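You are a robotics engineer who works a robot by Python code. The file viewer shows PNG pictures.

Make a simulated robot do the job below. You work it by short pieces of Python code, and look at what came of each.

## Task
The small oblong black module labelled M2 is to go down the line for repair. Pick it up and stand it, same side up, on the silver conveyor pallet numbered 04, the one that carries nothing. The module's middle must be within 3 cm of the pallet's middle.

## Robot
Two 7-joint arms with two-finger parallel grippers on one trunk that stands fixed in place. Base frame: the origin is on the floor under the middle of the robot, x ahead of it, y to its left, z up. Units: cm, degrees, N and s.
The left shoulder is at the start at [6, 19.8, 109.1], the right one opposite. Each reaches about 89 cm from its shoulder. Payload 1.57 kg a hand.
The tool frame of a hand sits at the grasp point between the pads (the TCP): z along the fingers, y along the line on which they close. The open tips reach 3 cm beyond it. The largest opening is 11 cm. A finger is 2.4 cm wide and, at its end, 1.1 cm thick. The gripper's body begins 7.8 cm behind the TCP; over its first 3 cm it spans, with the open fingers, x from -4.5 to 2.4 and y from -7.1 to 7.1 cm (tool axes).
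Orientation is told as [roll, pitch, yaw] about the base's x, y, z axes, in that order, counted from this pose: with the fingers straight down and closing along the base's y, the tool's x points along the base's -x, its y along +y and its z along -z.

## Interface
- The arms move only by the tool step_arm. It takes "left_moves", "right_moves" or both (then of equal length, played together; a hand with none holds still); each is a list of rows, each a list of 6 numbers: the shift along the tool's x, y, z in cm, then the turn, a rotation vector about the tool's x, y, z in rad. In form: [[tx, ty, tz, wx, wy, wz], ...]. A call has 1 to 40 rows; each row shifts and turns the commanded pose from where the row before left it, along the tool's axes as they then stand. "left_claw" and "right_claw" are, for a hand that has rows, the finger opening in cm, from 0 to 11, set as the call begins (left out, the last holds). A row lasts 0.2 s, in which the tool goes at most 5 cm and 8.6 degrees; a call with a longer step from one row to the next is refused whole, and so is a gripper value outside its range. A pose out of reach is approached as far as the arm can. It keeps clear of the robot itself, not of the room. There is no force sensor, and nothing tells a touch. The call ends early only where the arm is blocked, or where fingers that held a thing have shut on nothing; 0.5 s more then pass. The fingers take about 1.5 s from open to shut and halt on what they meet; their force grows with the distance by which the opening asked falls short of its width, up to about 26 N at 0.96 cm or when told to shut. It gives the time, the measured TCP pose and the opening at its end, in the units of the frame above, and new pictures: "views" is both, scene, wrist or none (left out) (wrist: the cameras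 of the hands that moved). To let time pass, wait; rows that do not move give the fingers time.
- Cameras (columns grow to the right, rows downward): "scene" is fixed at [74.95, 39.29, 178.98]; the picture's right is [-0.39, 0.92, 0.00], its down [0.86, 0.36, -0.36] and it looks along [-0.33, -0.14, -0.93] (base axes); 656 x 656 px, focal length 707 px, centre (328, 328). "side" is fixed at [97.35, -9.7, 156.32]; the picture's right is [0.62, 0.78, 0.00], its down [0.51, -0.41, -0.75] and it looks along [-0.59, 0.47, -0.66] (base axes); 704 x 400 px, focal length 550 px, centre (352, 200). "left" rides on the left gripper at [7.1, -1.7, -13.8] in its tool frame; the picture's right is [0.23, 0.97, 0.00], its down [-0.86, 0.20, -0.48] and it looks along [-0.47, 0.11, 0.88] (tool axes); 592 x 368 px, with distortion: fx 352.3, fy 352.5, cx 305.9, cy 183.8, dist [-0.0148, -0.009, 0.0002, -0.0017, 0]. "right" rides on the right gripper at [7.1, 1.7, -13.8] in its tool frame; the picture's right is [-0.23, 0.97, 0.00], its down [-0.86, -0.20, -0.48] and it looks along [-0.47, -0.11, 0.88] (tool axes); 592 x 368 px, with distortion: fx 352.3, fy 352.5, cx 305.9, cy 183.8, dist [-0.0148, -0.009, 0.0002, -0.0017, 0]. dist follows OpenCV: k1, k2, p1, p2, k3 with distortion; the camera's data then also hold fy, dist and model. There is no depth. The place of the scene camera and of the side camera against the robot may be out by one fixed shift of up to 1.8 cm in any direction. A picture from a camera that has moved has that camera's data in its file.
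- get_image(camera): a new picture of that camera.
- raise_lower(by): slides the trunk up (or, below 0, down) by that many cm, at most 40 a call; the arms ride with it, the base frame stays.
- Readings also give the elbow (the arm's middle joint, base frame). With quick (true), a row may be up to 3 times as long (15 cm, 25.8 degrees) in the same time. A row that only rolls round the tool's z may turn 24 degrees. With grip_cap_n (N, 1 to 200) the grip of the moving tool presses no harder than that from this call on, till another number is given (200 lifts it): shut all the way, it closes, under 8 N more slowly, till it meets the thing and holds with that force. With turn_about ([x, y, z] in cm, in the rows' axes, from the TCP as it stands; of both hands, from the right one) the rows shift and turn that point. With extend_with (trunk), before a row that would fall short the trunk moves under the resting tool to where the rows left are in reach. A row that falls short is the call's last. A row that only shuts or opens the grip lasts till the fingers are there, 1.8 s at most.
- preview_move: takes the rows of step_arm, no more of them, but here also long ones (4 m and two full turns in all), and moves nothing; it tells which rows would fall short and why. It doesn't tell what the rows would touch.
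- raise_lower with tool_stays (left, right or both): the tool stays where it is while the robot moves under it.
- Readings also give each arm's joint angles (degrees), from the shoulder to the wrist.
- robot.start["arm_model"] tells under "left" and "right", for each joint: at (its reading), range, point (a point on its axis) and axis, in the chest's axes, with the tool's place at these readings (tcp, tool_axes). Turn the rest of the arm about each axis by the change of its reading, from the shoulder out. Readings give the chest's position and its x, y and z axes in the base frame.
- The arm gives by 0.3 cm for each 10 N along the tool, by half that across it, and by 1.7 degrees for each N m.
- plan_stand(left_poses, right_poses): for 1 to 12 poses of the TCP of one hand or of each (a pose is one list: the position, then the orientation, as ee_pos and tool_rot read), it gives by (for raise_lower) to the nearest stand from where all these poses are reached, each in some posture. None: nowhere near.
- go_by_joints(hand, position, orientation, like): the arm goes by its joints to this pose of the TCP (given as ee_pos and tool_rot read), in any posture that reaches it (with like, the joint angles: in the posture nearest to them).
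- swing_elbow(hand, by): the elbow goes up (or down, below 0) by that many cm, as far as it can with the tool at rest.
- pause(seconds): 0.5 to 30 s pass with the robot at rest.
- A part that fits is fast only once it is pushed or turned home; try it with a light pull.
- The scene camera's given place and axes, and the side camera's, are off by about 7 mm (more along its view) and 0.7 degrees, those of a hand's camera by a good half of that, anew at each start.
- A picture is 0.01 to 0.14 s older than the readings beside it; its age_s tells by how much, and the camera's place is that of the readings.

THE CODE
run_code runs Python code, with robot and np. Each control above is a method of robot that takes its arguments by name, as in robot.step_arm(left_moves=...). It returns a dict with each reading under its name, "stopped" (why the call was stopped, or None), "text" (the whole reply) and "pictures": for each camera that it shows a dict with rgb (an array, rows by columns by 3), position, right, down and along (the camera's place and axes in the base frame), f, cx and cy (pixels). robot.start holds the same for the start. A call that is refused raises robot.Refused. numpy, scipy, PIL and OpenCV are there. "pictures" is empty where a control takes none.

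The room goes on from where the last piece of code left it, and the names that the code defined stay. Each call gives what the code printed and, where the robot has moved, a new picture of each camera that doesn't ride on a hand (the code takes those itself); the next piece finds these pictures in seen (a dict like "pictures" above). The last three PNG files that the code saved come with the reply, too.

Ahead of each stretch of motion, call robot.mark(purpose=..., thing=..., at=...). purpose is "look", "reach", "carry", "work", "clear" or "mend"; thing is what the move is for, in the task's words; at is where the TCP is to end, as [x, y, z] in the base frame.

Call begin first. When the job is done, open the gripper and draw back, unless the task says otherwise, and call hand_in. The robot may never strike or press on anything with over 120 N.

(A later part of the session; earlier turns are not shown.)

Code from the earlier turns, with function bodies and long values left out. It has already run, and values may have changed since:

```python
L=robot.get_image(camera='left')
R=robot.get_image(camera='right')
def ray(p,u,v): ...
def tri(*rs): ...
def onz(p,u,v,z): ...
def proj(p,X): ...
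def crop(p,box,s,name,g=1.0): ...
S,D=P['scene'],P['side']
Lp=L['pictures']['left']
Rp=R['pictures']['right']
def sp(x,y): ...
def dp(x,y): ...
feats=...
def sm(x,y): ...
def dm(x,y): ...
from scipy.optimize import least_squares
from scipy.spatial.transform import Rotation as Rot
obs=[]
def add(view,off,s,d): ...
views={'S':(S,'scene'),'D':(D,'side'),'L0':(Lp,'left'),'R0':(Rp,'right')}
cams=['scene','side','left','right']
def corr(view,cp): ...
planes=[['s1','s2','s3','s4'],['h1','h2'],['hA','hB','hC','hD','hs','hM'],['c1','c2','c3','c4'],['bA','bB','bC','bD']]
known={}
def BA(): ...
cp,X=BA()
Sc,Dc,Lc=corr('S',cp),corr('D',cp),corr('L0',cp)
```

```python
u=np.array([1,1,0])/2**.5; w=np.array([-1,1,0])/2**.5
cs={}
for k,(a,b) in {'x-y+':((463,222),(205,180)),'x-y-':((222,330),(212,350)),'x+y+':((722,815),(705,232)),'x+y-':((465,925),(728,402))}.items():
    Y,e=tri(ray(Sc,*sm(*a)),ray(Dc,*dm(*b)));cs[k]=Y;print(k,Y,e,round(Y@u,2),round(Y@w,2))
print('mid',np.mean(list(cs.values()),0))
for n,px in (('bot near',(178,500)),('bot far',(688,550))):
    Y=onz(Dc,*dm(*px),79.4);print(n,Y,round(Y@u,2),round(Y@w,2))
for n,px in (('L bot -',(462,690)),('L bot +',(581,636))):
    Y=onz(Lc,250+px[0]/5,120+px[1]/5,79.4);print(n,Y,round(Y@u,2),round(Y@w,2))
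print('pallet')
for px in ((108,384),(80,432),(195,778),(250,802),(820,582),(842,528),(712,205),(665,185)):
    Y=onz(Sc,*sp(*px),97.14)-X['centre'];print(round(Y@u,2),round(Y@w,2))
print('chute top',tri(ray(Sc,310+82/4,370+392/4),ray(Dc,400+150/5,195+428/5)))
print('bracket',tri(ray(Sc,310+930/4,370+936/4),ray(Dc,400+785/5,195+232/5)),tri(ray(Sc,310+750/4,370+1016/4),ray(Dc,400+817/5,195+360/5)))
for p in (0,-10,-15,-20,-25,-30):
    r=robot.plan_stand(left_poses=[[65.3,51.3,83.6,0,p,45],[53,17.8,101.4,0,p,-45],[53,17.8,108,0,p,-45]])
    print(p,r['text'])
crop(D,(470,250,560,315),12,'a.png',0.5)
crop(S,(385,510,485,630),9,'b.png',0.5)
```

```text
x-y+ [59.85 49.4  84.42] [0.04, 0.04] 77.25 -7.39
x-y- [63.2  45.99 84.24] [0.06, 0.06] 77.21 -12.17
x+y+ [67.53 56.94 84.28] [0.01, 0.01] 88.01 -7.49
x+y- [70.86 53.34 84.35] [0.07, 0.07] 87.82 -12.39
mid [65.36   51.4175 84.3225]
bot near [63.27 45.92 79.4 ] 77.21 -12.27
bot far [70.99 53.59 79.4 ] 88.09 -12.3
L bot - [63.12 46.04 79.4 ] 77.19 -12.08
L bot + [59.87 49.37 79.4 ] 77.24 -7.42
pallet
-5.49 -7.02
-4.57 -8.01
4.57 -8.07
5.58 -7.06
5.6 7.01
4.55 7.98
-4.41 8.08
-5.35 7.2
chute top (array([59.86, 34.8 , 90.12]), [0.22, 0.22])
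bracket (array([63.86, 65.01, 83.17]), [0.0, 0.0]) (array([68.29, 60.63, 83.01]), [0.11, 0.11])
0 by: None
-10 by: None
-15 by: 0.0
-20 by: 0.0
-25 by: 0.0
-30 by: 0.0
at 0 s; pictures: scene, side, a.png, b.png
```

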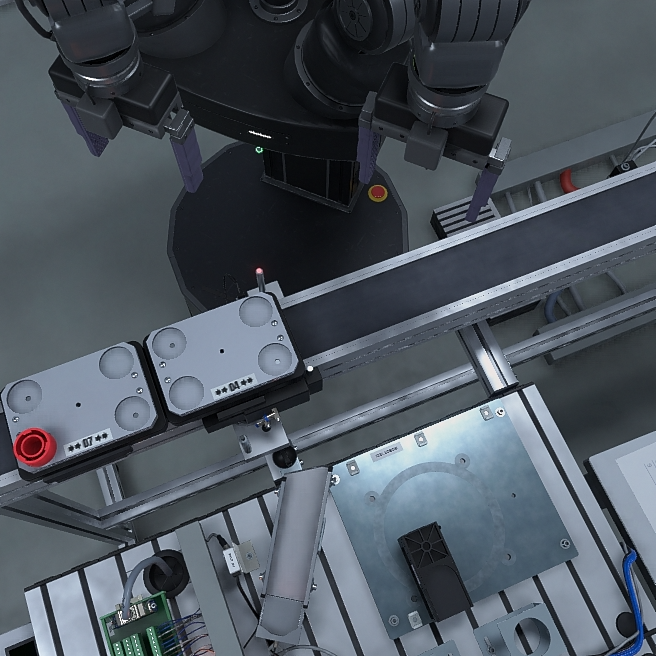

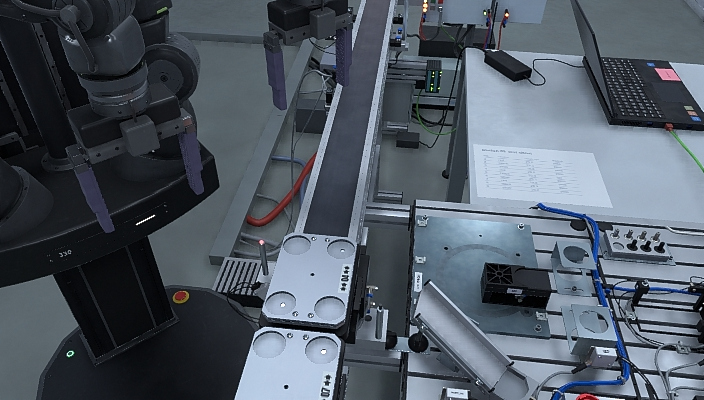

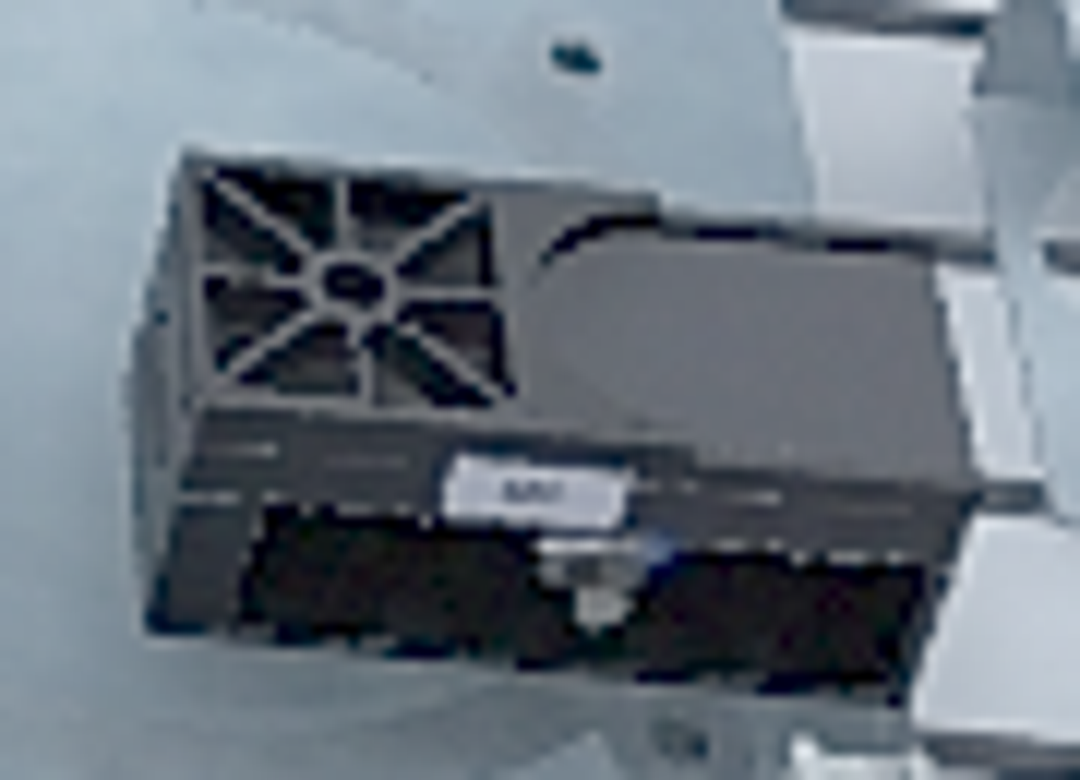

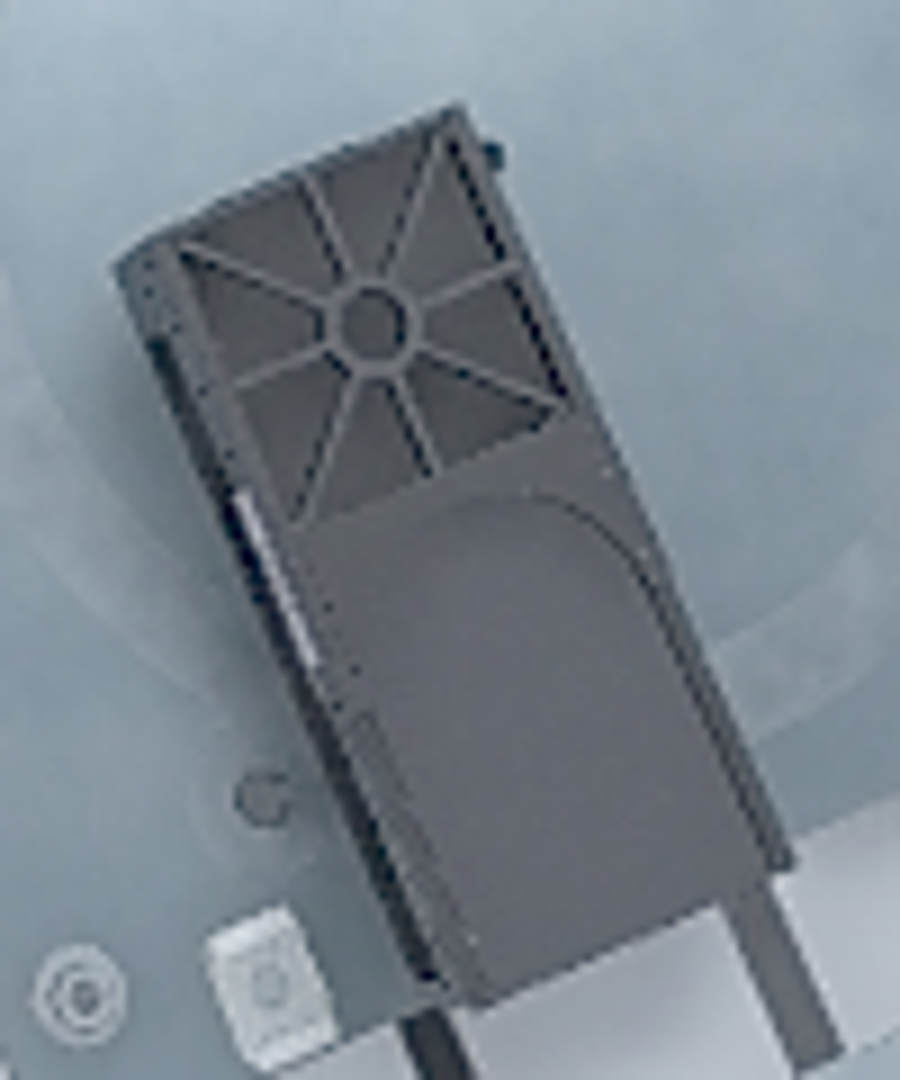

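```python
R0=np.diag([-1.,1,-1])
def RM(rpy): return Rot.from_euler('xyz',rpy,degrees=True).as_matrix()@R0
def to_rows(poses):
    rows=[]
    for (p0,r0),(p1,r1) in zip(poses[:-1],poses[1:]):
        A,B=RM(r0),RM(r1)
        rows.append([float(x) for x in np.r_[A.T@(np.array(p1)-p0),Rot.from_matrix(A.T@B).as_rotvec()]])
    return rows
def ease(n):
    t=np.linspace(0,1,n+1); return (1-np.cos(np.pi*t))/2*0.8+0.2*t
from scipy.special import comb
def bez(ctrl,s):
    ctrl=np.array(ctrl,float);n=len(ctrl)-1;t=np.linspace(0,1,400)[:,None]
    c=sum(comb(n,i)*t**i*(1-t)**(n-i)*ctrl[i] for i in range(n+1))
    l=np.r_[0,np.cumsum(np.linalg.norm(np.diff(c,axis=0),axis=1))];l/=l[-1]
    return np.array([np.interp(s,l,c[:,k]) for k in range(3)]).T
def path(ctrl,r0,r1,n,a=0,b=1):
    s=ease(n);ps=bez(ctrl,s);f=np.clip((s-a)/(b-a),0,1)
    return [(p,np.array(r0)+(np.array(r1)-r0)*k) for p,k in zip(ps,f)]
def lim(rows):
    r=np.array(rows);return np.linalg.norm(r[:,:3],axis=1).max().round(2),np.degrees(np.linalg.norm(r[:,3:],axis=1).max()).round(2)
st=robot.start
p0=np.array(st['left_ee_pos']);r0=np.array(st['left_tool_rot'])
for pit in (-20,-25,-30):
    rg=np.array([0,pit,44.6]);G=np.array([65.3,51.35,83.5]);z=RM(rg)[:,2];PG=G-9*z
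    rp=np.array([0,pit,-45.4]);PL=np.array([53,17.8,101.3])
    a=path([p0,p0+[12,7,0],PG-11*z,PG],r0,rg,10,0,0.95)
    b=path([PG,G],rg,rg,3)
    c=path([G,G+[-2,-2,22],[60,38,112],PL+[0,2,10],PL+[0,0,2]],rg,rp,18,0.15,0.95)
    poses=a+b[1:]+c[1:]+[(PL,rp),(PL-12*RM(rp)[:,2],rp)]
    print(pit,robot.preview_move(left_moves=to_rows(poses))['text'])
```

```text
-20 every row is in reach
-25 every row is in reach
-30 every row is in reach
at 0 s; pictures: scene, side
```

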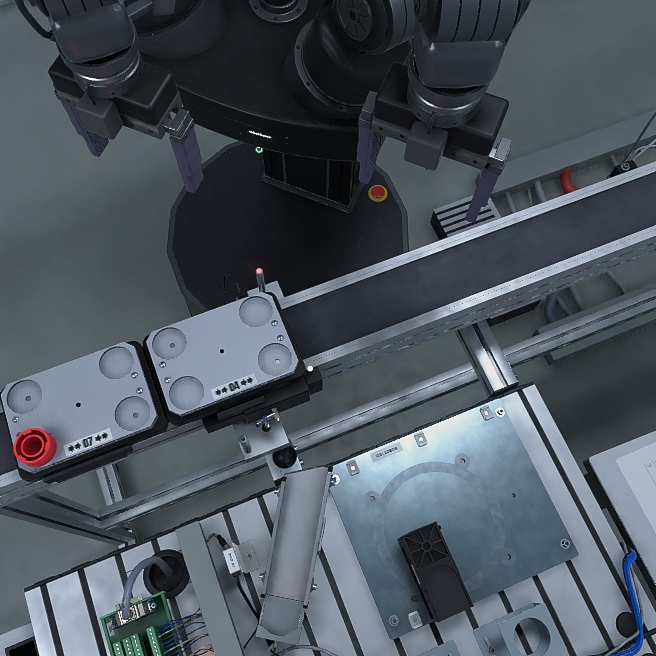

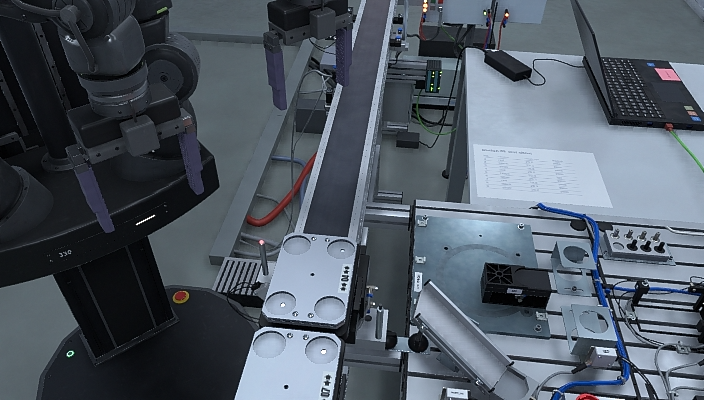

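```python
pit=-22
rg=np.array([0,pit,44.6]);G=np.array([65.3,51.35,83.5]);z=RM(rg)[:,2];PG=G-8*z
a=path([p0,p0+[13,7,0],PG-11*z,PG],r0,rg,14,0,0.95)
rows=to_rows(a);print(lim(rows))
robot.mark(purpose='reach',thing='black module M2',at=[float(x) for x in G])
r=robot.step_arm(left_moves=rows,left_claw=8.5,views='both')
print(r['text'])
cur=a[-1]
L1=r['pictures']['left']
crop(L1,(0,0,592,368),2,'a.png',0.7)
```

```text
(np.float64(4.51), np.float64(5.4))
t: 4.0
left_ee_pos: [63.27, 49.22, 90.98]
left_tool_rot: [0.3, -22.1, 44.1]
left_finger_gap: 8.51
left_joint angles: [44.4, 43.7, 37.2, 74.3, -66.9, 55.2, 54.4]
left_elbow: [24.48, 40.77, 123.04]
right_ee_pos: [39.04, 3.23, 110.58]
right_tool_rot: [-0.2, 0.2, 0.0]
right_finger_gap: 11.0
right_joint angles: [-48.7, 18.6, -7.0, 97.8, -12.9, 77.7, 46.1]
right_elbow: [15.04, -20.33, 138.58]
left joints allow a turn about the tool's z of: [230.0, -120.0]
trunk travel left (down, up): [-53.9, 5.1]
chest position: [0.17, 0.19, 109.12]
chest axes: [[1.0, 0.0, -0.0017], [0.0, 1.0, -0.0011], [0.0017, 0.0011, 1.0]]
at 4 s; pictures: scene, side, a.png
```

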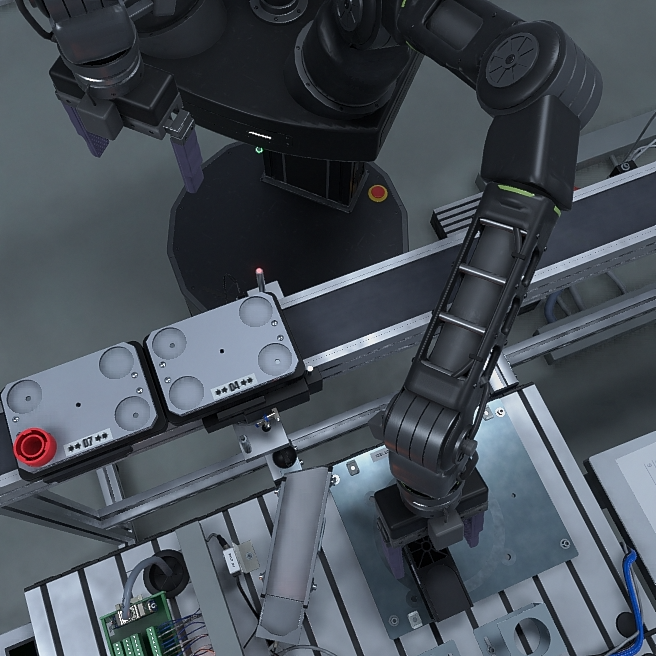

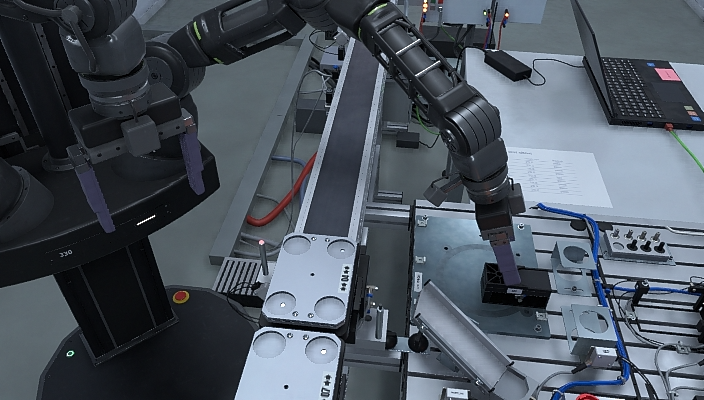

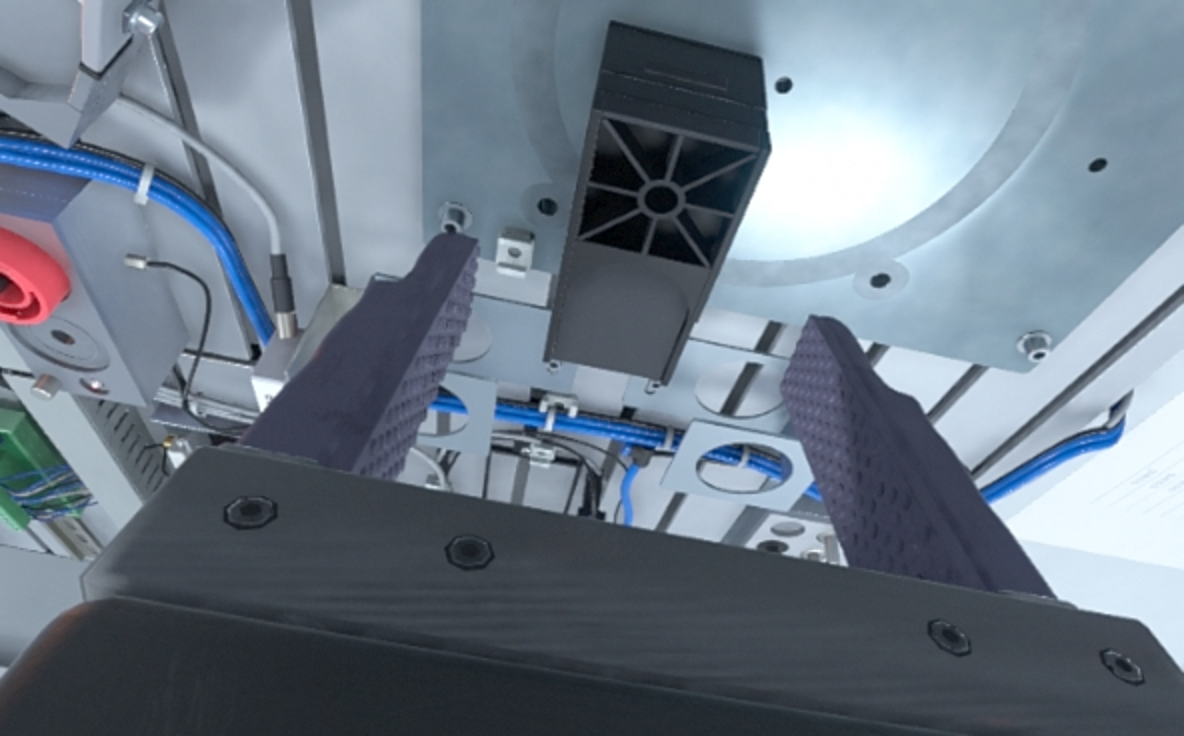

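```python
views['L1']=(L1,'left')
d={'hM':(784,85),'hD':(547,206),'hC':(881,280),'hs':(1097,164),'c4':(515,252),'star':(661,199)}
for k in d: print(k,(proj(corr('L1',cp),X[k])*2).round(0),(proj(L1,X[k])*2).round(0),d[k])
add('L1',(0,0),2,d)
cp,X=BA()
Sc,Dc,L1c=corr('S',cp),corr('D',cp),corr('L1',cp)
zt=X['star'][2];zb=X['hM'][2]
for n,px,zz in (('bot-',(611,21),zb),('bot+',(762,58),zb),('top-',(592,108),zt),('top+',(772,148),zt),('far-',(544,360),zt-.3),('far+',(668,385),zt-.3)):
    Y=onz(L1c,px[0]/2,px[1]/2,zz);print(n,Y,round(Y@u,2),round(Y@w,2))
print(G@u,G@w)
```

```text
hM [788.  80.] [758.  70.] (784, 85)
hD [548. 203.] [522. 195.] (547, 206)
hC [883. 276.] [859. 268.] (881, 280)
hs [1100.  159.] [1073.  149.] (1097, 164)
c4 [516. 249.] [490. 242.] (515, 252)
star [663. 196.] [629. 186.] (661, 199)
cost 21.594171874670618 cp [ 0.23 -0.08  1.01 -0.11  0.73 -0.07 -0.11  0.08 -0.35  0.33  0.19 -0.38
 -0.69 -0.22 -0.25  0.1  -0.41 -0.23 -0.02 -0.6  -0.04  0.33 -0.01  0.05
 -0.7  -0.18 -0.96]
bA [59.17 35.37 79.62] [0.14 0.1  0.25]
bB [41.36 53.34 79.6 ] [0.14 0.12 0.25]
bC [55.13 66.78 79.63] [0.14 0.16 0.26]
bD [72.69 49.14 79.64] [0.15 0.13 0.26]
c1 [56.76 37.07 79.75] [0.14 0.1  0.24]
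c2 [49.44 44.29 79.75] [0.13 0.1  0.24]
c3 [42.32 51.64 79.76] [0.14 0.12 0.24]
c4 [71.56 51.56 79.75] [0.14 0.11 0.23]
centre [53.   17.85 97.13] [0.13 0.09 0.2 ]
fLm [ 33.04  27.28 110.61] [0.13 0.11 0.18]
fLp [ 32.94  39.48 110.68] [0.13 0.11 0.18]
fRm [ 39.96  -2.98 107.7 ] [0.13 0.16 0.18]
fRp [ 39.97   9.18 107.64] [0.12 0.12 0.18]
gLm [ 32.53  27.01 110.79] [0.16 0.13 0.14]
gLp [ 32.56  39.15 110.81] [0.16 0.15 0.14]
gRm [ 39.56  -3.02 107.57] [0.17 0.12 0.16]
gRp [ 39.58   9.15 107.6 ] [0.17 0.12 0.15]
h1 [51.46 24.37 96.56] [0.12 0.09 0.17]
h2 [54.58 11.88 96.59] [0.13 0.1  0.17]
hA [59.56 40.99 79.32] [0.14 0.11 0.25]
hB [50.   50.67 79.32] [0.13 0.11 0.25]
hC [59.62 60.34 79.32] [0.13 0.14 0.25]
hD [69.29 50.65 79.31] [0.14 0.11 0.24]
hM [59.61 50.69 79.32] [0.13 0.11 0.25]
hs [51.7  58.61 79.31] [0.13 0.14 0.25]
led [40.51 16.76 94.33] [0.12 0.09 0.18]
m1 [59.85 49.49 84.44] [0.13 0.12 0.28]
s1 [47.29 22.14 97.13] [0.12 0.08 0.17]
s2 [48.76 23.56 97.13] [0.12 0.08 0.17]
s3 [57.26 12.13 97.14] [0.13 0.1  0.17]
s4 [58.73 13.56 97.15] [0.13 0.1  0.17]
star [63.15 49.33 84.54] [0.13 0.11 0.23]
bot- [63.27 46.1  79.32] 77.34 -12.14
bot+ [59.85 49.51 79.32] 77.33 -7.31
top- [63.24 46.01 84.54] 77.25 -12.18
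top+ [59.79 49.38 84.54] 77.19 -7.36
far- [70.81 53.62 84.24] 87.99 -12.16
far+ [67.44 57.05 84.24] 88.03 -7.35
82.48400602541076 -9.864139597552331
at 4 s; pictures: none, as the robot has not moved
```

```python
G=np.array([65.25,51.52,83.45]);rg=np.array([0,pit,45.2])
robot.mark(purpose='reach',thing='black module M2',at=[float(x) for x in G])
b=path([cur[0],G],cur[1],rg,5)
rows=to_rows(b);print(lim(rows))
r=robot.step_arm(left_moves=rows,views='wrist');cur=b[-1]
print(r['stopped'],r['left_ee_pos'],r['left_tool_rot'],r['left_elbow'])
L2=r['pictures']['left']
if r['stopped'] is None and np.linalg.norm(np.array(r['left_ee_pos'])-G)<0.6:
    r=robot.step_arm(left_moves=[[0]*6],left_claw=0,views='both')
    print(r['text']);rG=r
    L3=r['pictures']['left']
    crop(L2,(0,0,592,368),2,'a.png',0.7)
    crop(L3,(0,0,592,368),2,'b.png',0.7)
    crop(r['pictures']['side'],(460,220,580,330),8,'c.png',0.6)
```

```text
(np.float64(2.32), np.float64(0.17))
None [65.22, 51.69, 83.6] [0.2, -21.8, 44.7] [26.97, 40.9, 117.84]
t: 6.8
left_ee_pos: [65.3, 51.68, 83.45]
left_tool_rot: [0.2, -21.8, 45.3]
left_finger_gap: 4.88
left_joint angles: [42.2, 55.1, 32.6, 63.2, -68.7, 51.4, 52.3]
left_elbow: [27.35, 40.53, 117.68]
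right_ee_pos: [39.05, 3.24, 110.58]
right_tool_rot: [-0.2, 0.2, 0.0]
right_finger_gap: 11.0
right_joint angles: [-48.7, 18.6, -7.0, 97.8, -12.9, 77.7, 46.2]
right_elbow: [14.97, -20.5, 138.86]
left joints allow a turn about the tool's z of: [220.0, -170.0]
trunk travel left (down, up): [-53.9, 5.1]
chest position: [0.2, 0.2, 109.12]
chest axes: [[1.0, 0.0, -0.0019], [0.0, 1.0, -0.0013], [0.0019, 0.0013, 1.0]]
Traceback (most recent call last):
  File "code10", line 15, in <module>
    crop(r['pictures']['side'],(460,220,580,330),8,'c.png',0.6)
         ~~~~~~~~~~~~~^^^^^^^^
KeyError: 'side'
at 7 s; pictures: scene, side, a.png, b.png
```

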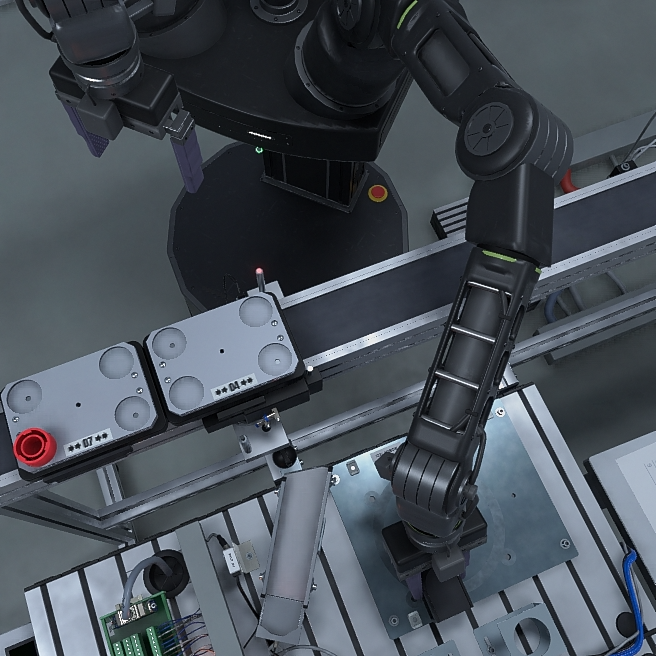

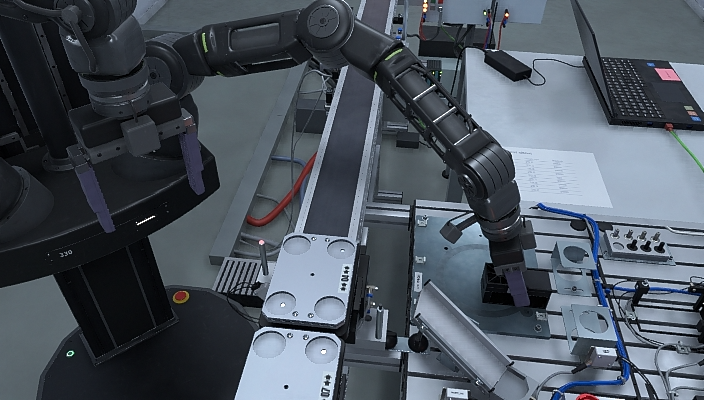

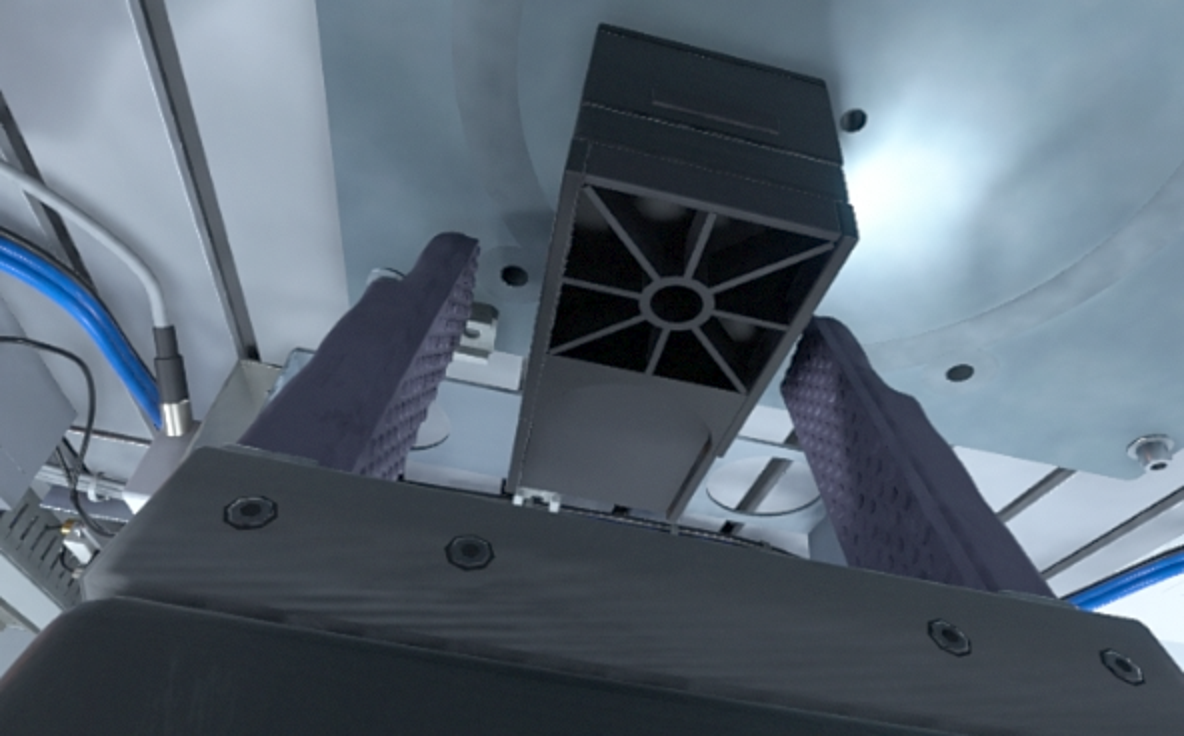

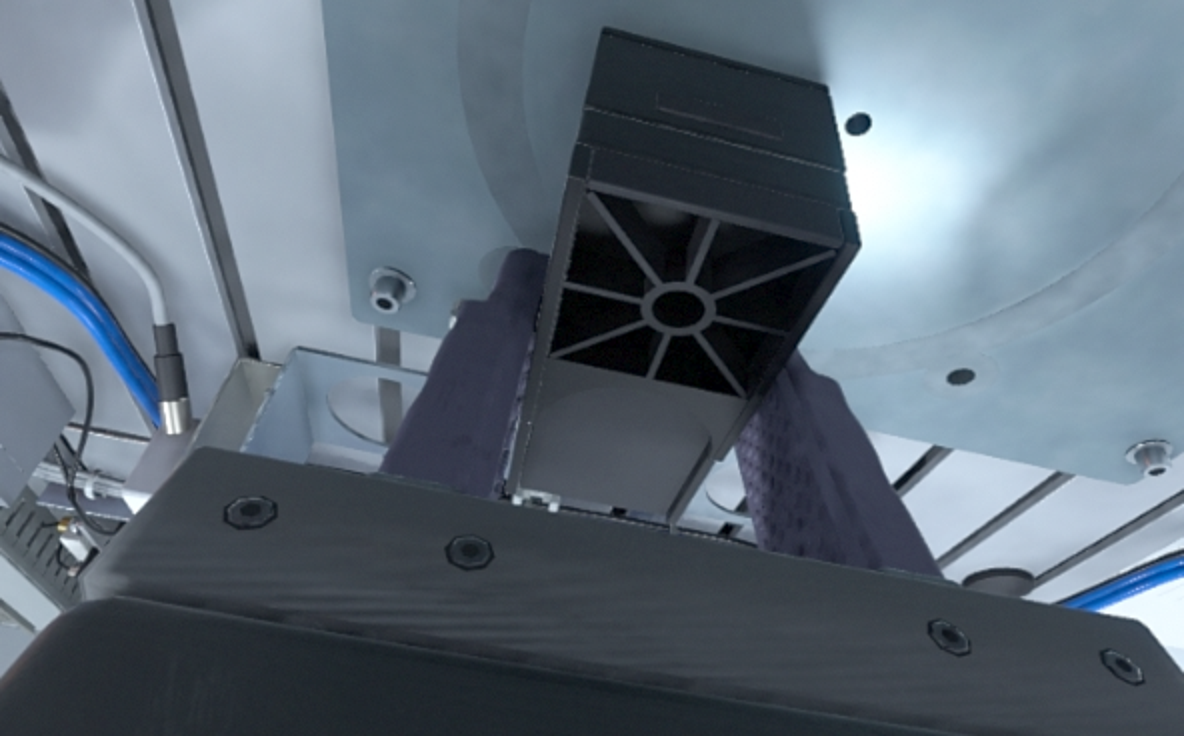

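```python
rp=np.array([0,pit,-44.8]);hgt=83.45-79.35
PL=np.array([53.0,17.85,97.13+hgt])
c=path([G,G+[-1,-1,24],[59,38,112],PL+[0,1.5,11],PL+[0,0,2]],rg,rp,22,0.15,0.92)
rows=to_rows(c);print(lim(rows))
for p,q in c: print(p.round(1),round(p@u,1),q[2].round(0))
pv=robot.preview_move(left_moves=rows)['text'];print(pv)
assert 'every row' in pv
robot.mark(purpose='carry',thing='black module M2 to pallet 04',at=[float(x) for x in PL])
r=robot.step_arm(left_moves=rows,views='both');cur=c[-1]
print(r['text'])
L4=r['pictures']['left'];D4=robot.get_image(camera='side')['pictures']['side'];R4=robot.get_image(camera='right')['pictures']['right']
crop(L4,(0,0,592,368),2,'a.png',0.7)
crop(D4,(240,195,400,355),6,'b.png',0.7)
crop(R4,(370,20,592,280),4,'c.png',0.7)
```

```text
(np.float64(3.59), np.float64(7.72))
[65.2 51.5 83.4] 82.6 45.0
[65.2 51.5 84.2] 82.5 45.0
[65.2 51.4 85.3] 82.4 45.0
[65.1 51.3 86.9] 82.3 45.0
[64.9 51.  88.9] 82.0 45.0
[64.7 50.6 91.2] 81.5 45.0
[64.4 50.  93.8] 80.9 40.0
[63.9 49.  96.5] 79.9 34.0
[63.3 47.6 99.4] 78.5 27.0
[ 62.5  45.8 102.1] 76.6 20.0
[ 61.6  43.4 104.6] 74.3 12.0
[ 60.5  40.6 106.6] 71.5 4.0
[ 59.4  37.6 108.1] 68.6 -3.0
[ 58.2  34.4 109. ] 65.5 -11.0
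[ 57.1  31.2 109.5] 62.5 -18.0
[ 56.1  28.2 109.6] 59.6 -25.0
[ 55.1  25.3 109.2] 56.9 -32.0
[ 54.4  22.9 108.5] 54.6 -37.0
[ 53.7  20.8 107.5] 52.7 -42.0
[ 53.3  19.4 106.3] 51.4 -45.0
[ 53.1  18.4 105. ] 50.6 -45.0
[ 53.   18.  103.9] 50.2 -45.0
[ 53.   17.8 103.2] 50.1 -45.0
every row is in reach
t: 11.7
left_ee_pos: [52.83, 17.94, 103.18]
left_tool_rot: [0.0, -21.9, -44.7]
left_finger_gap: 4.88
left_joint angles: [59.1, 26.1, 74.8, 107.9, -40.0, 55.7, -16.1]
left_elbow: [16.41, 39.09, 131.05]
right_ee_pos: [39.05, 3.21, 110.58]
right_tool_rot: [-0.2, 0.2, 0.0]
right_finger_gap: 11.0
right_joint angles: [-48.7, 18.7, -7.0, 97.6, -12.9, 77.8, 46.1]
right_elbow: [14.96, -20.42, 138.63]
left joints allow a turn about the tool's z of: [170.0, -210.0]
trunk travel left (down, up): [-53.9, 5.1]
chest position: [0.12, 0.14, 109.04]
chest axes: [[1.0, 0.0, -0.0015], [0.0, 1.0, -0.0008], [0.0015, 0.0008, 1.0]]
at 12 s; pictures: scene, side, a.png, b.png, c.png
```

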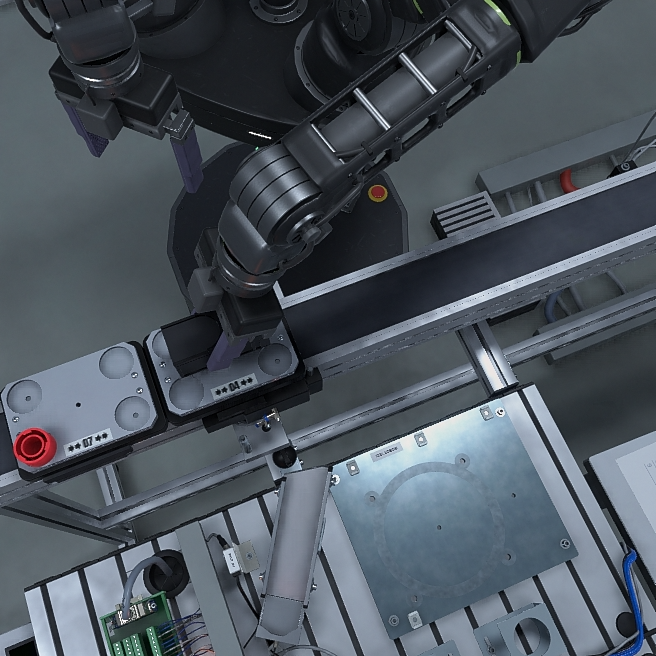

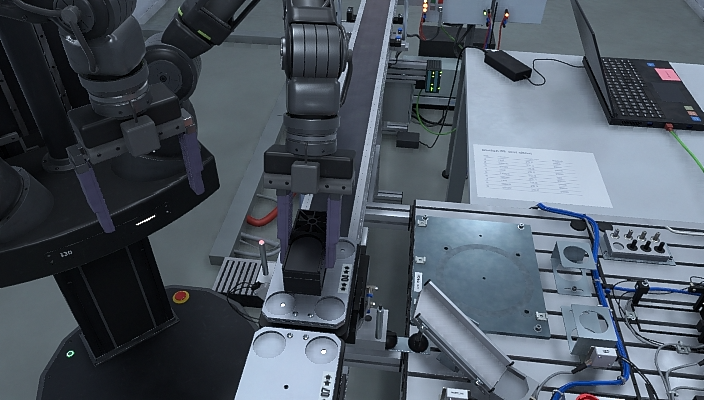

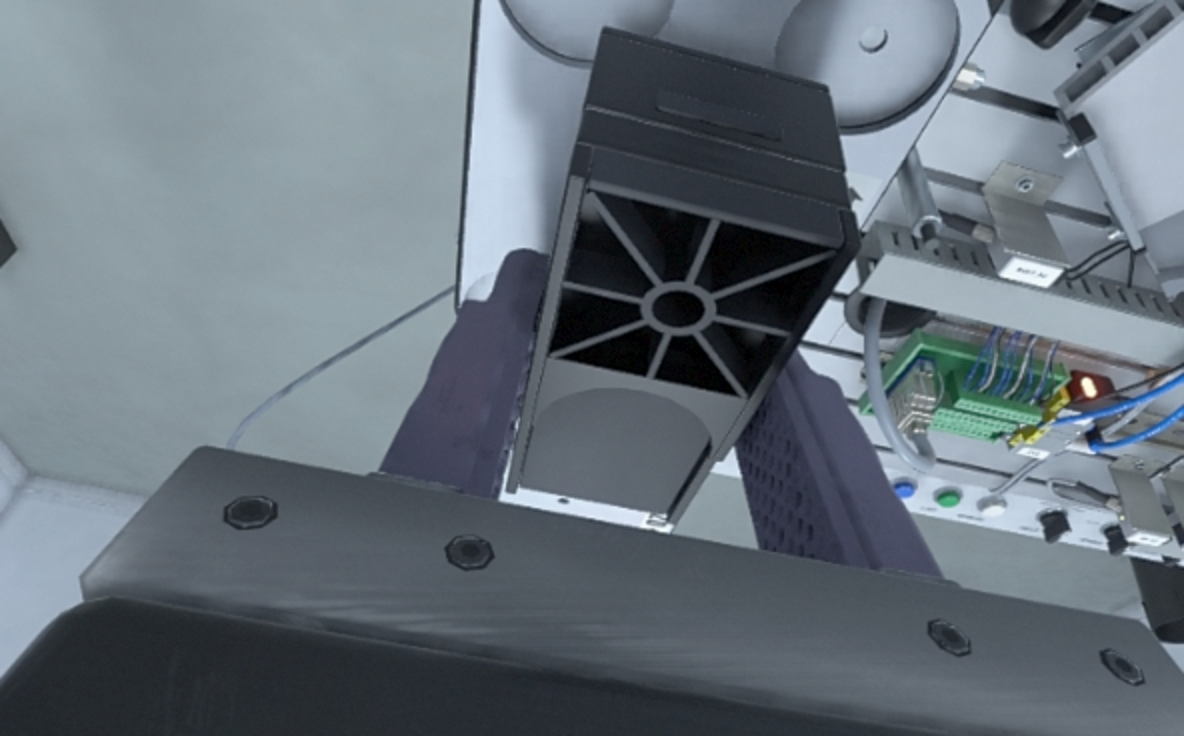

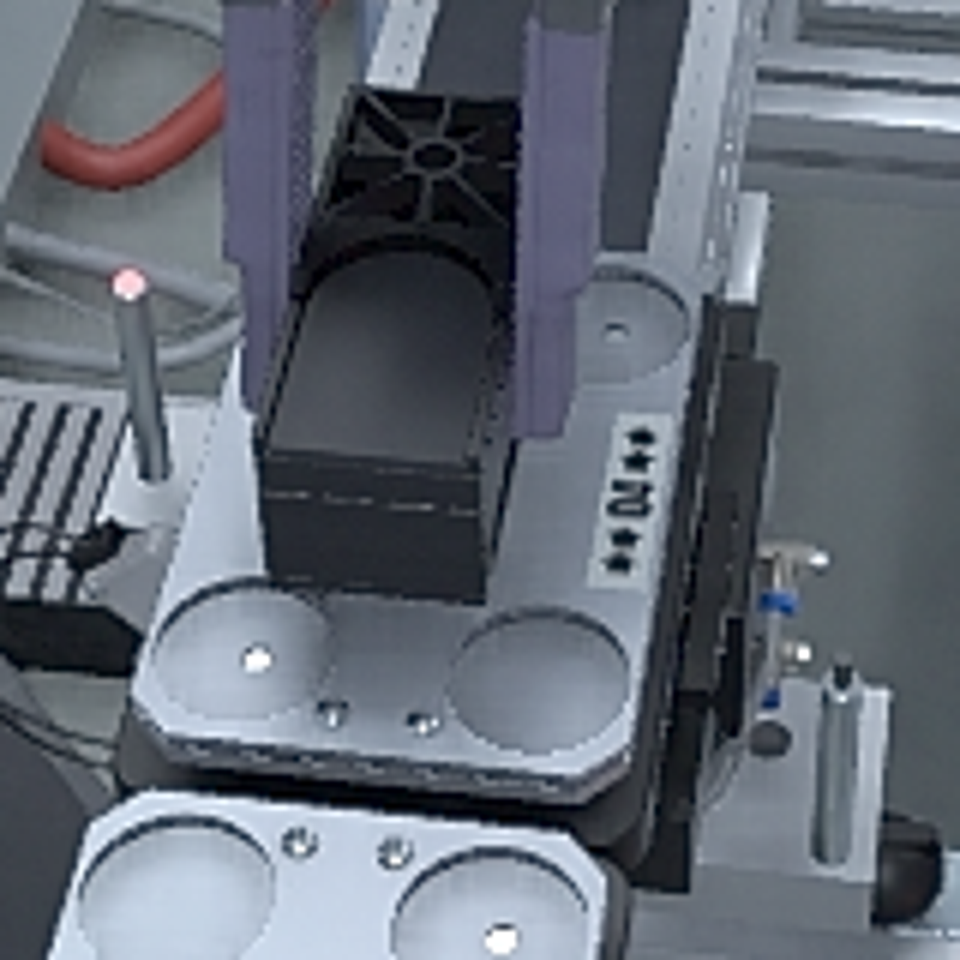

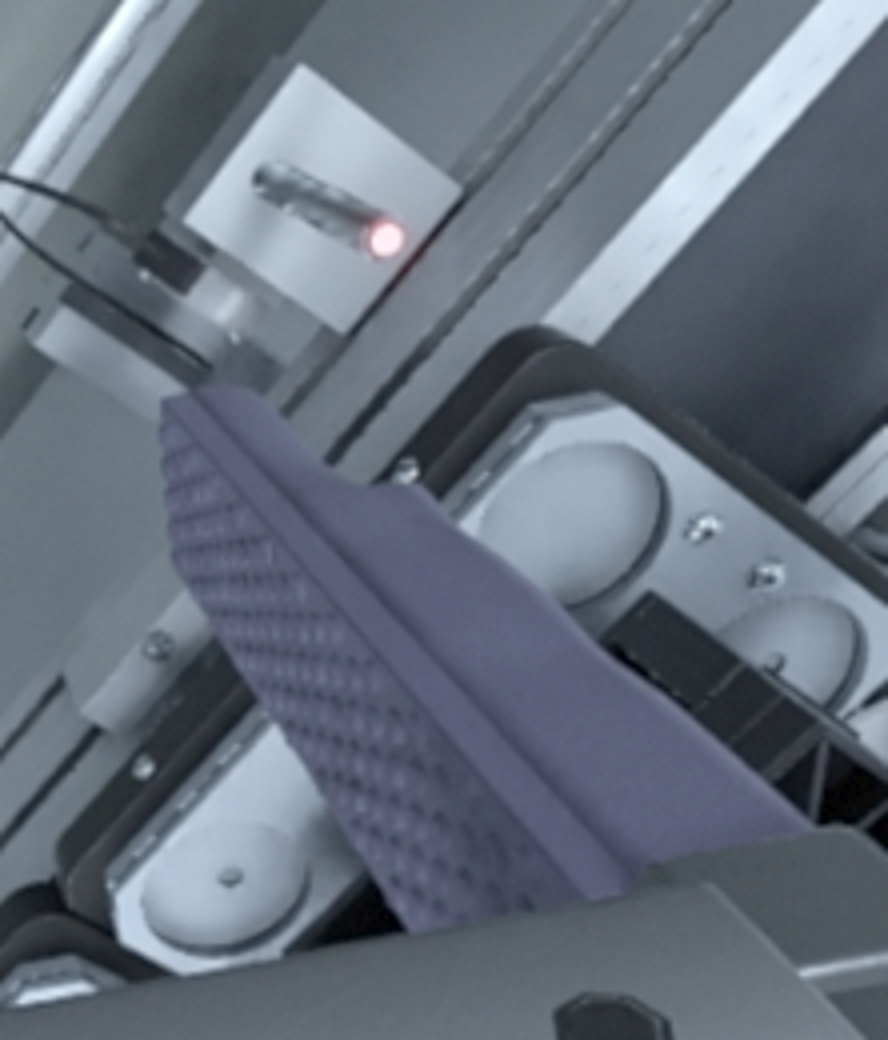

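```python
views.update({'L2':(L2,'left'),'L4':(L4,'left'),'R4':(R4,'right'),'D4':(D4,'side')})
print(proj(corr('L4',cp),X['h1'])*2)
add('L4',(0,0),2,{'h1':(873,39),'mb4':(605,27),'star4':(678,307)})
add('R4',(370,20),4,{'mb4':(650,590)})
add('D4',(240,195),6,{'star4':(434,156)})
add('L2',(0,0),2,{'hM':(853,120),'hD':(514,275),'hC':(960,372),'star':(676,302),'mb0':(601,24)})
add('L1',(0,0),2,{'mb0':(611,21)})
import io,contextlib
with contextlib.redirect_stdout(io.StringIO()) as f: cp,X=BA()
print(f.getvalue()[:260])
for k in ('centre','s1','s3','h1','mb4','mb0','star','star4','hM'): print(k,X[k].round(2))
Dc=corr('D',cp)
for px in((270,580),(486,603)):
    Y=onz(Dc,240+px[0]/6,195+px[1]/6,X['mb4'][2])-X['centre'];print(round(Y@u,2),round(Y@w,2))
Y=X['mb4']-X['centre'];print(round(Y@u,2),round(Y@w,2),Y[2])
```

```text
[870.48348791  42.06024934]
cost 31.29139805163727 cp [ 0.4  -0.2   1.12 -0.27  0.44 -0.11 -0.02  0.16 -0.55  0.2   0.08 -0.42
 -0.56 -0.34 -0.12 -0.08 -0.55 -0.42  0.06 -0.66  0.07  0.26  0.02 -0.
 -0.84  0.11 -0.9 ]
bA [59.26 35.42 79.55] [0.08 0.08 0.23]
bB [41.42 53.32 79.53] [0.08 0
centre [53.03 17.93 97.06]
s1 [47.31 22.21 97.05]
s3 [57.29 12.21 97.06]
h1 [51.47 24.45 96.47]
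mb4 [47.27 20.03 99.08]
mb0 [63.54 46.45 78.49]
star [63.16 49.42 84.41]
star4 [ 50.47  20.14 104.19]
hM [59.68 50.75 79.23]
-2.66 -5.18
2.15 -5.23
-2.58 5.56 2.0188111159560975
at 12 s; pictures: none, as the robot has not moved
```

```python
PL=cur[0]+0.15*u-0.1*w+[0,0,-2.08]
robot.mark(purpose='carry',thing='black module M2 to pallet 04',at=[float(x) for x in PL])
d=path([cur[0],PL],cur[1],rp,4)
r=robot.step_arm(left_moves=to_rows(d),views='wrist');cur=d[-1]
print(PL,r['stopped'],r['left_ee_pos'],r['left_tool_rot'],r['left_finger_gap'])
L5=r['pictures']['left'];D5=robot.get_image(camera='side')['pictures']['side'];R5=robot.get_image(camera='right')['pictures']['right']
crop(L5,(0,0,592,368),2,'a.png',0.7)
crop(D5,(240,195,400,355),6,'b.png',0.7)
crop(R5,(370,20,592,280),4,'c.png',0.7)
```

```text
[ 53.1767767   17.88535534 101.15      ] None [52.91, 18.08, 101.31] [0.0, -22.0, -44.8] 4.88
at 13 s; pictures: scene, side, a.png, b.png, c.png
```

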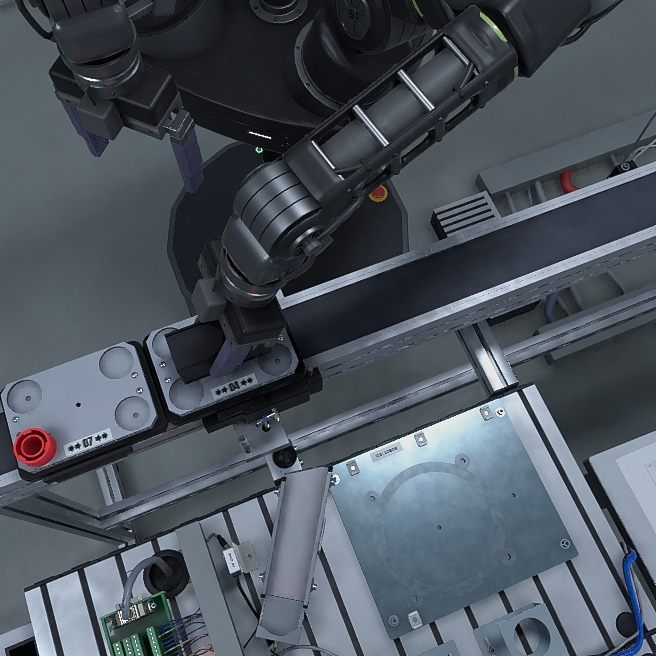

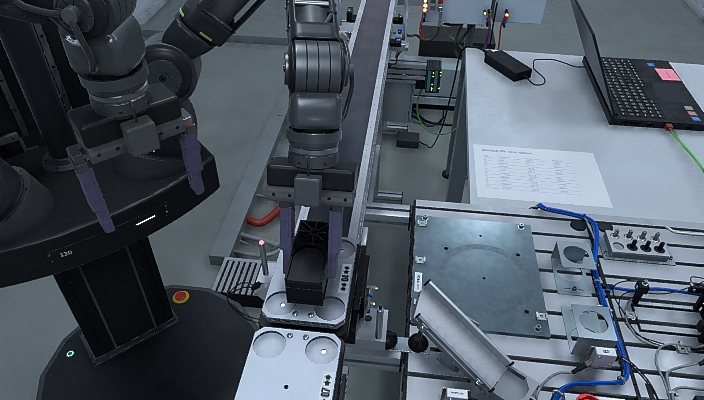

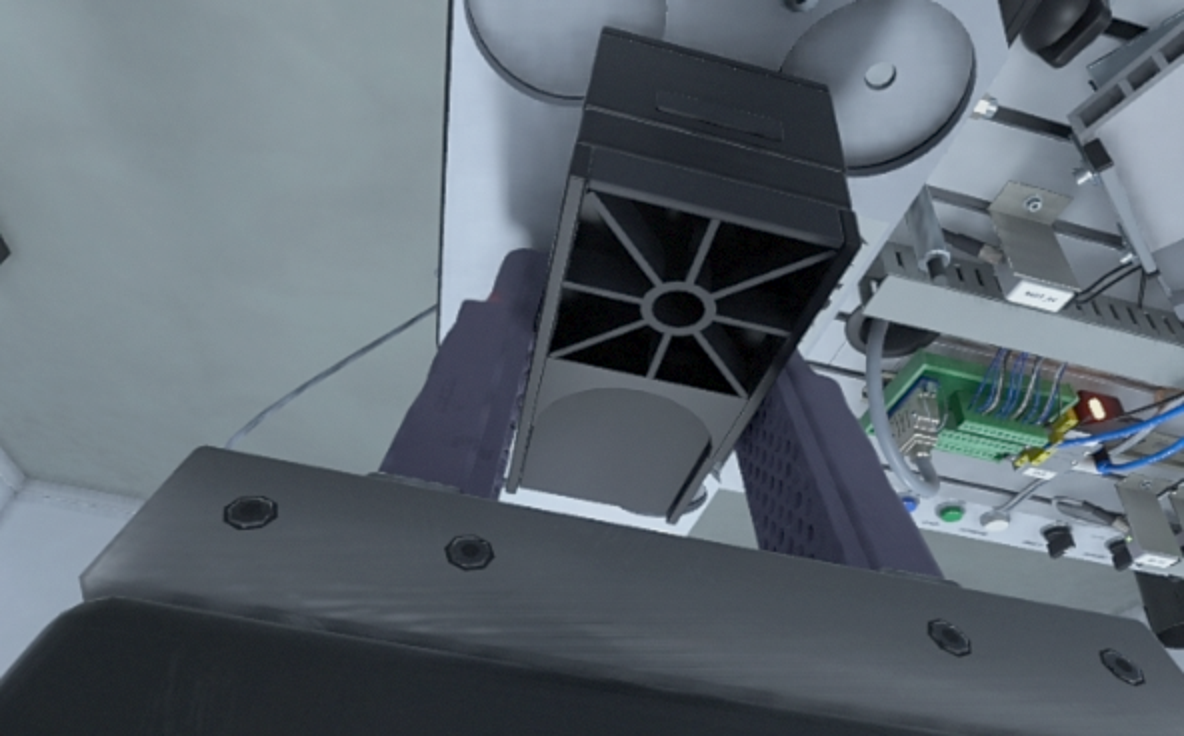

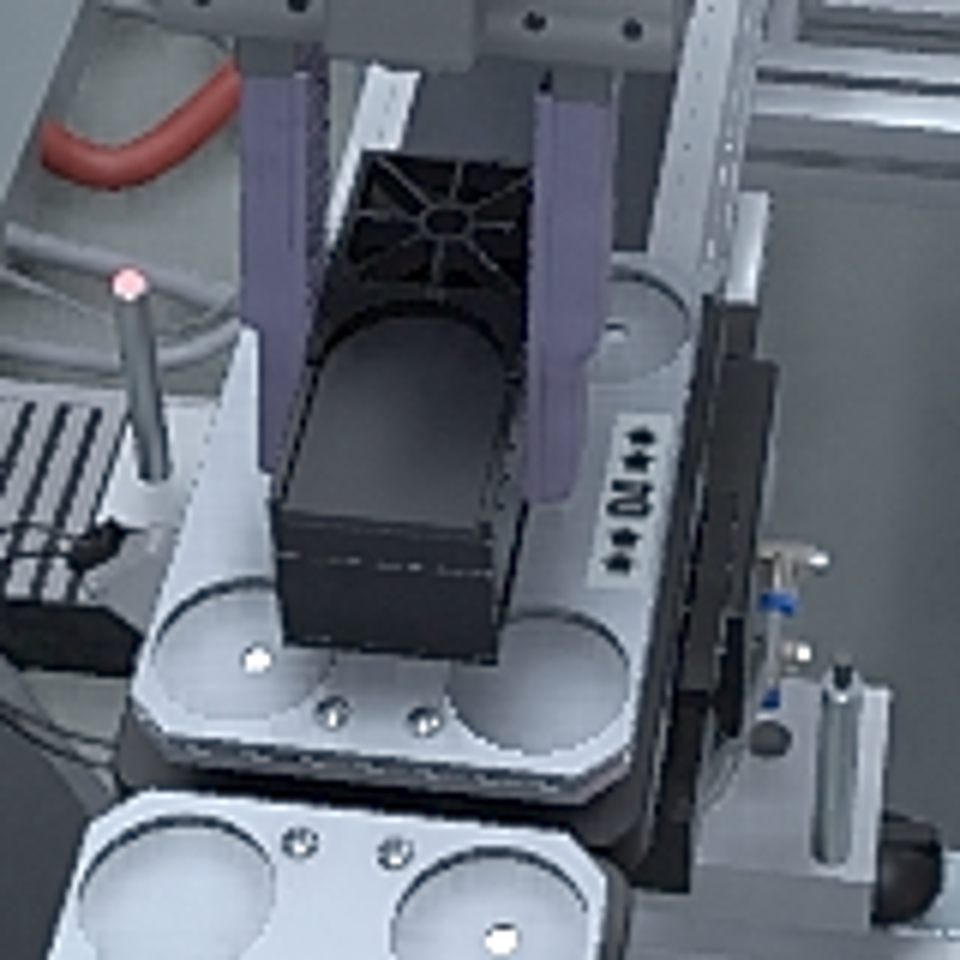

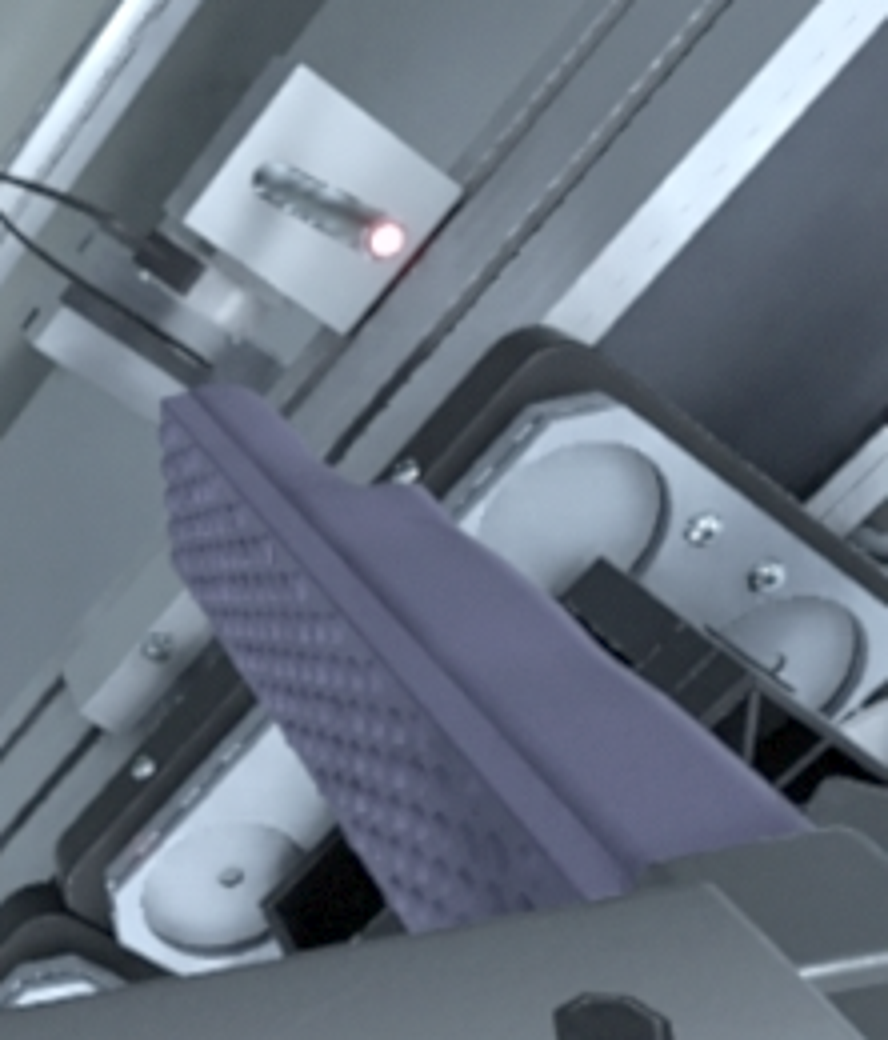

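```python
views.update({'L5':(L5,'left'),'R5':(R5,'right'),'D5':(D5,'side')})
a_,b_,c_=corr('L5',cp),corr('R5',cp),corr('D5',cp)
print(tri(ray(b_,370+262/4,20+905/4),ray(c_,240+286/6,195+642/6)))
print(tri(ray(b_,370+603/4,20+556/4),ray(a_,605/2,27/2)))
print('h1',tri(ray(b_,370+772/4,20+663/4),ray(a_,880/2,76/2)),X['h1'].round(2))
print('h2',tri(ray(b_,370+231/4,20+877/4),ray(c_,240+257/6,195+659/6)),X['h2'].round(2),X['centre'].round(2))
```

```text
(array([55.11, 12.48, 97.18]), [0.03, 0.03])
(array([47.33, 20.05, 97.28]), [0.03, 0.03])
h1 (array([51.32, 24.34, 96.64]), [0.04, 0.04]) [51.47 24.45 96.47]
h2 (array([54.64, 11.96, 96.52]), [0.03, 0.03]) [54.61 11.96 96.5 ] [53.03 17.93 97.06]
at 13 s; pictures: none, as the robot has not moved
```

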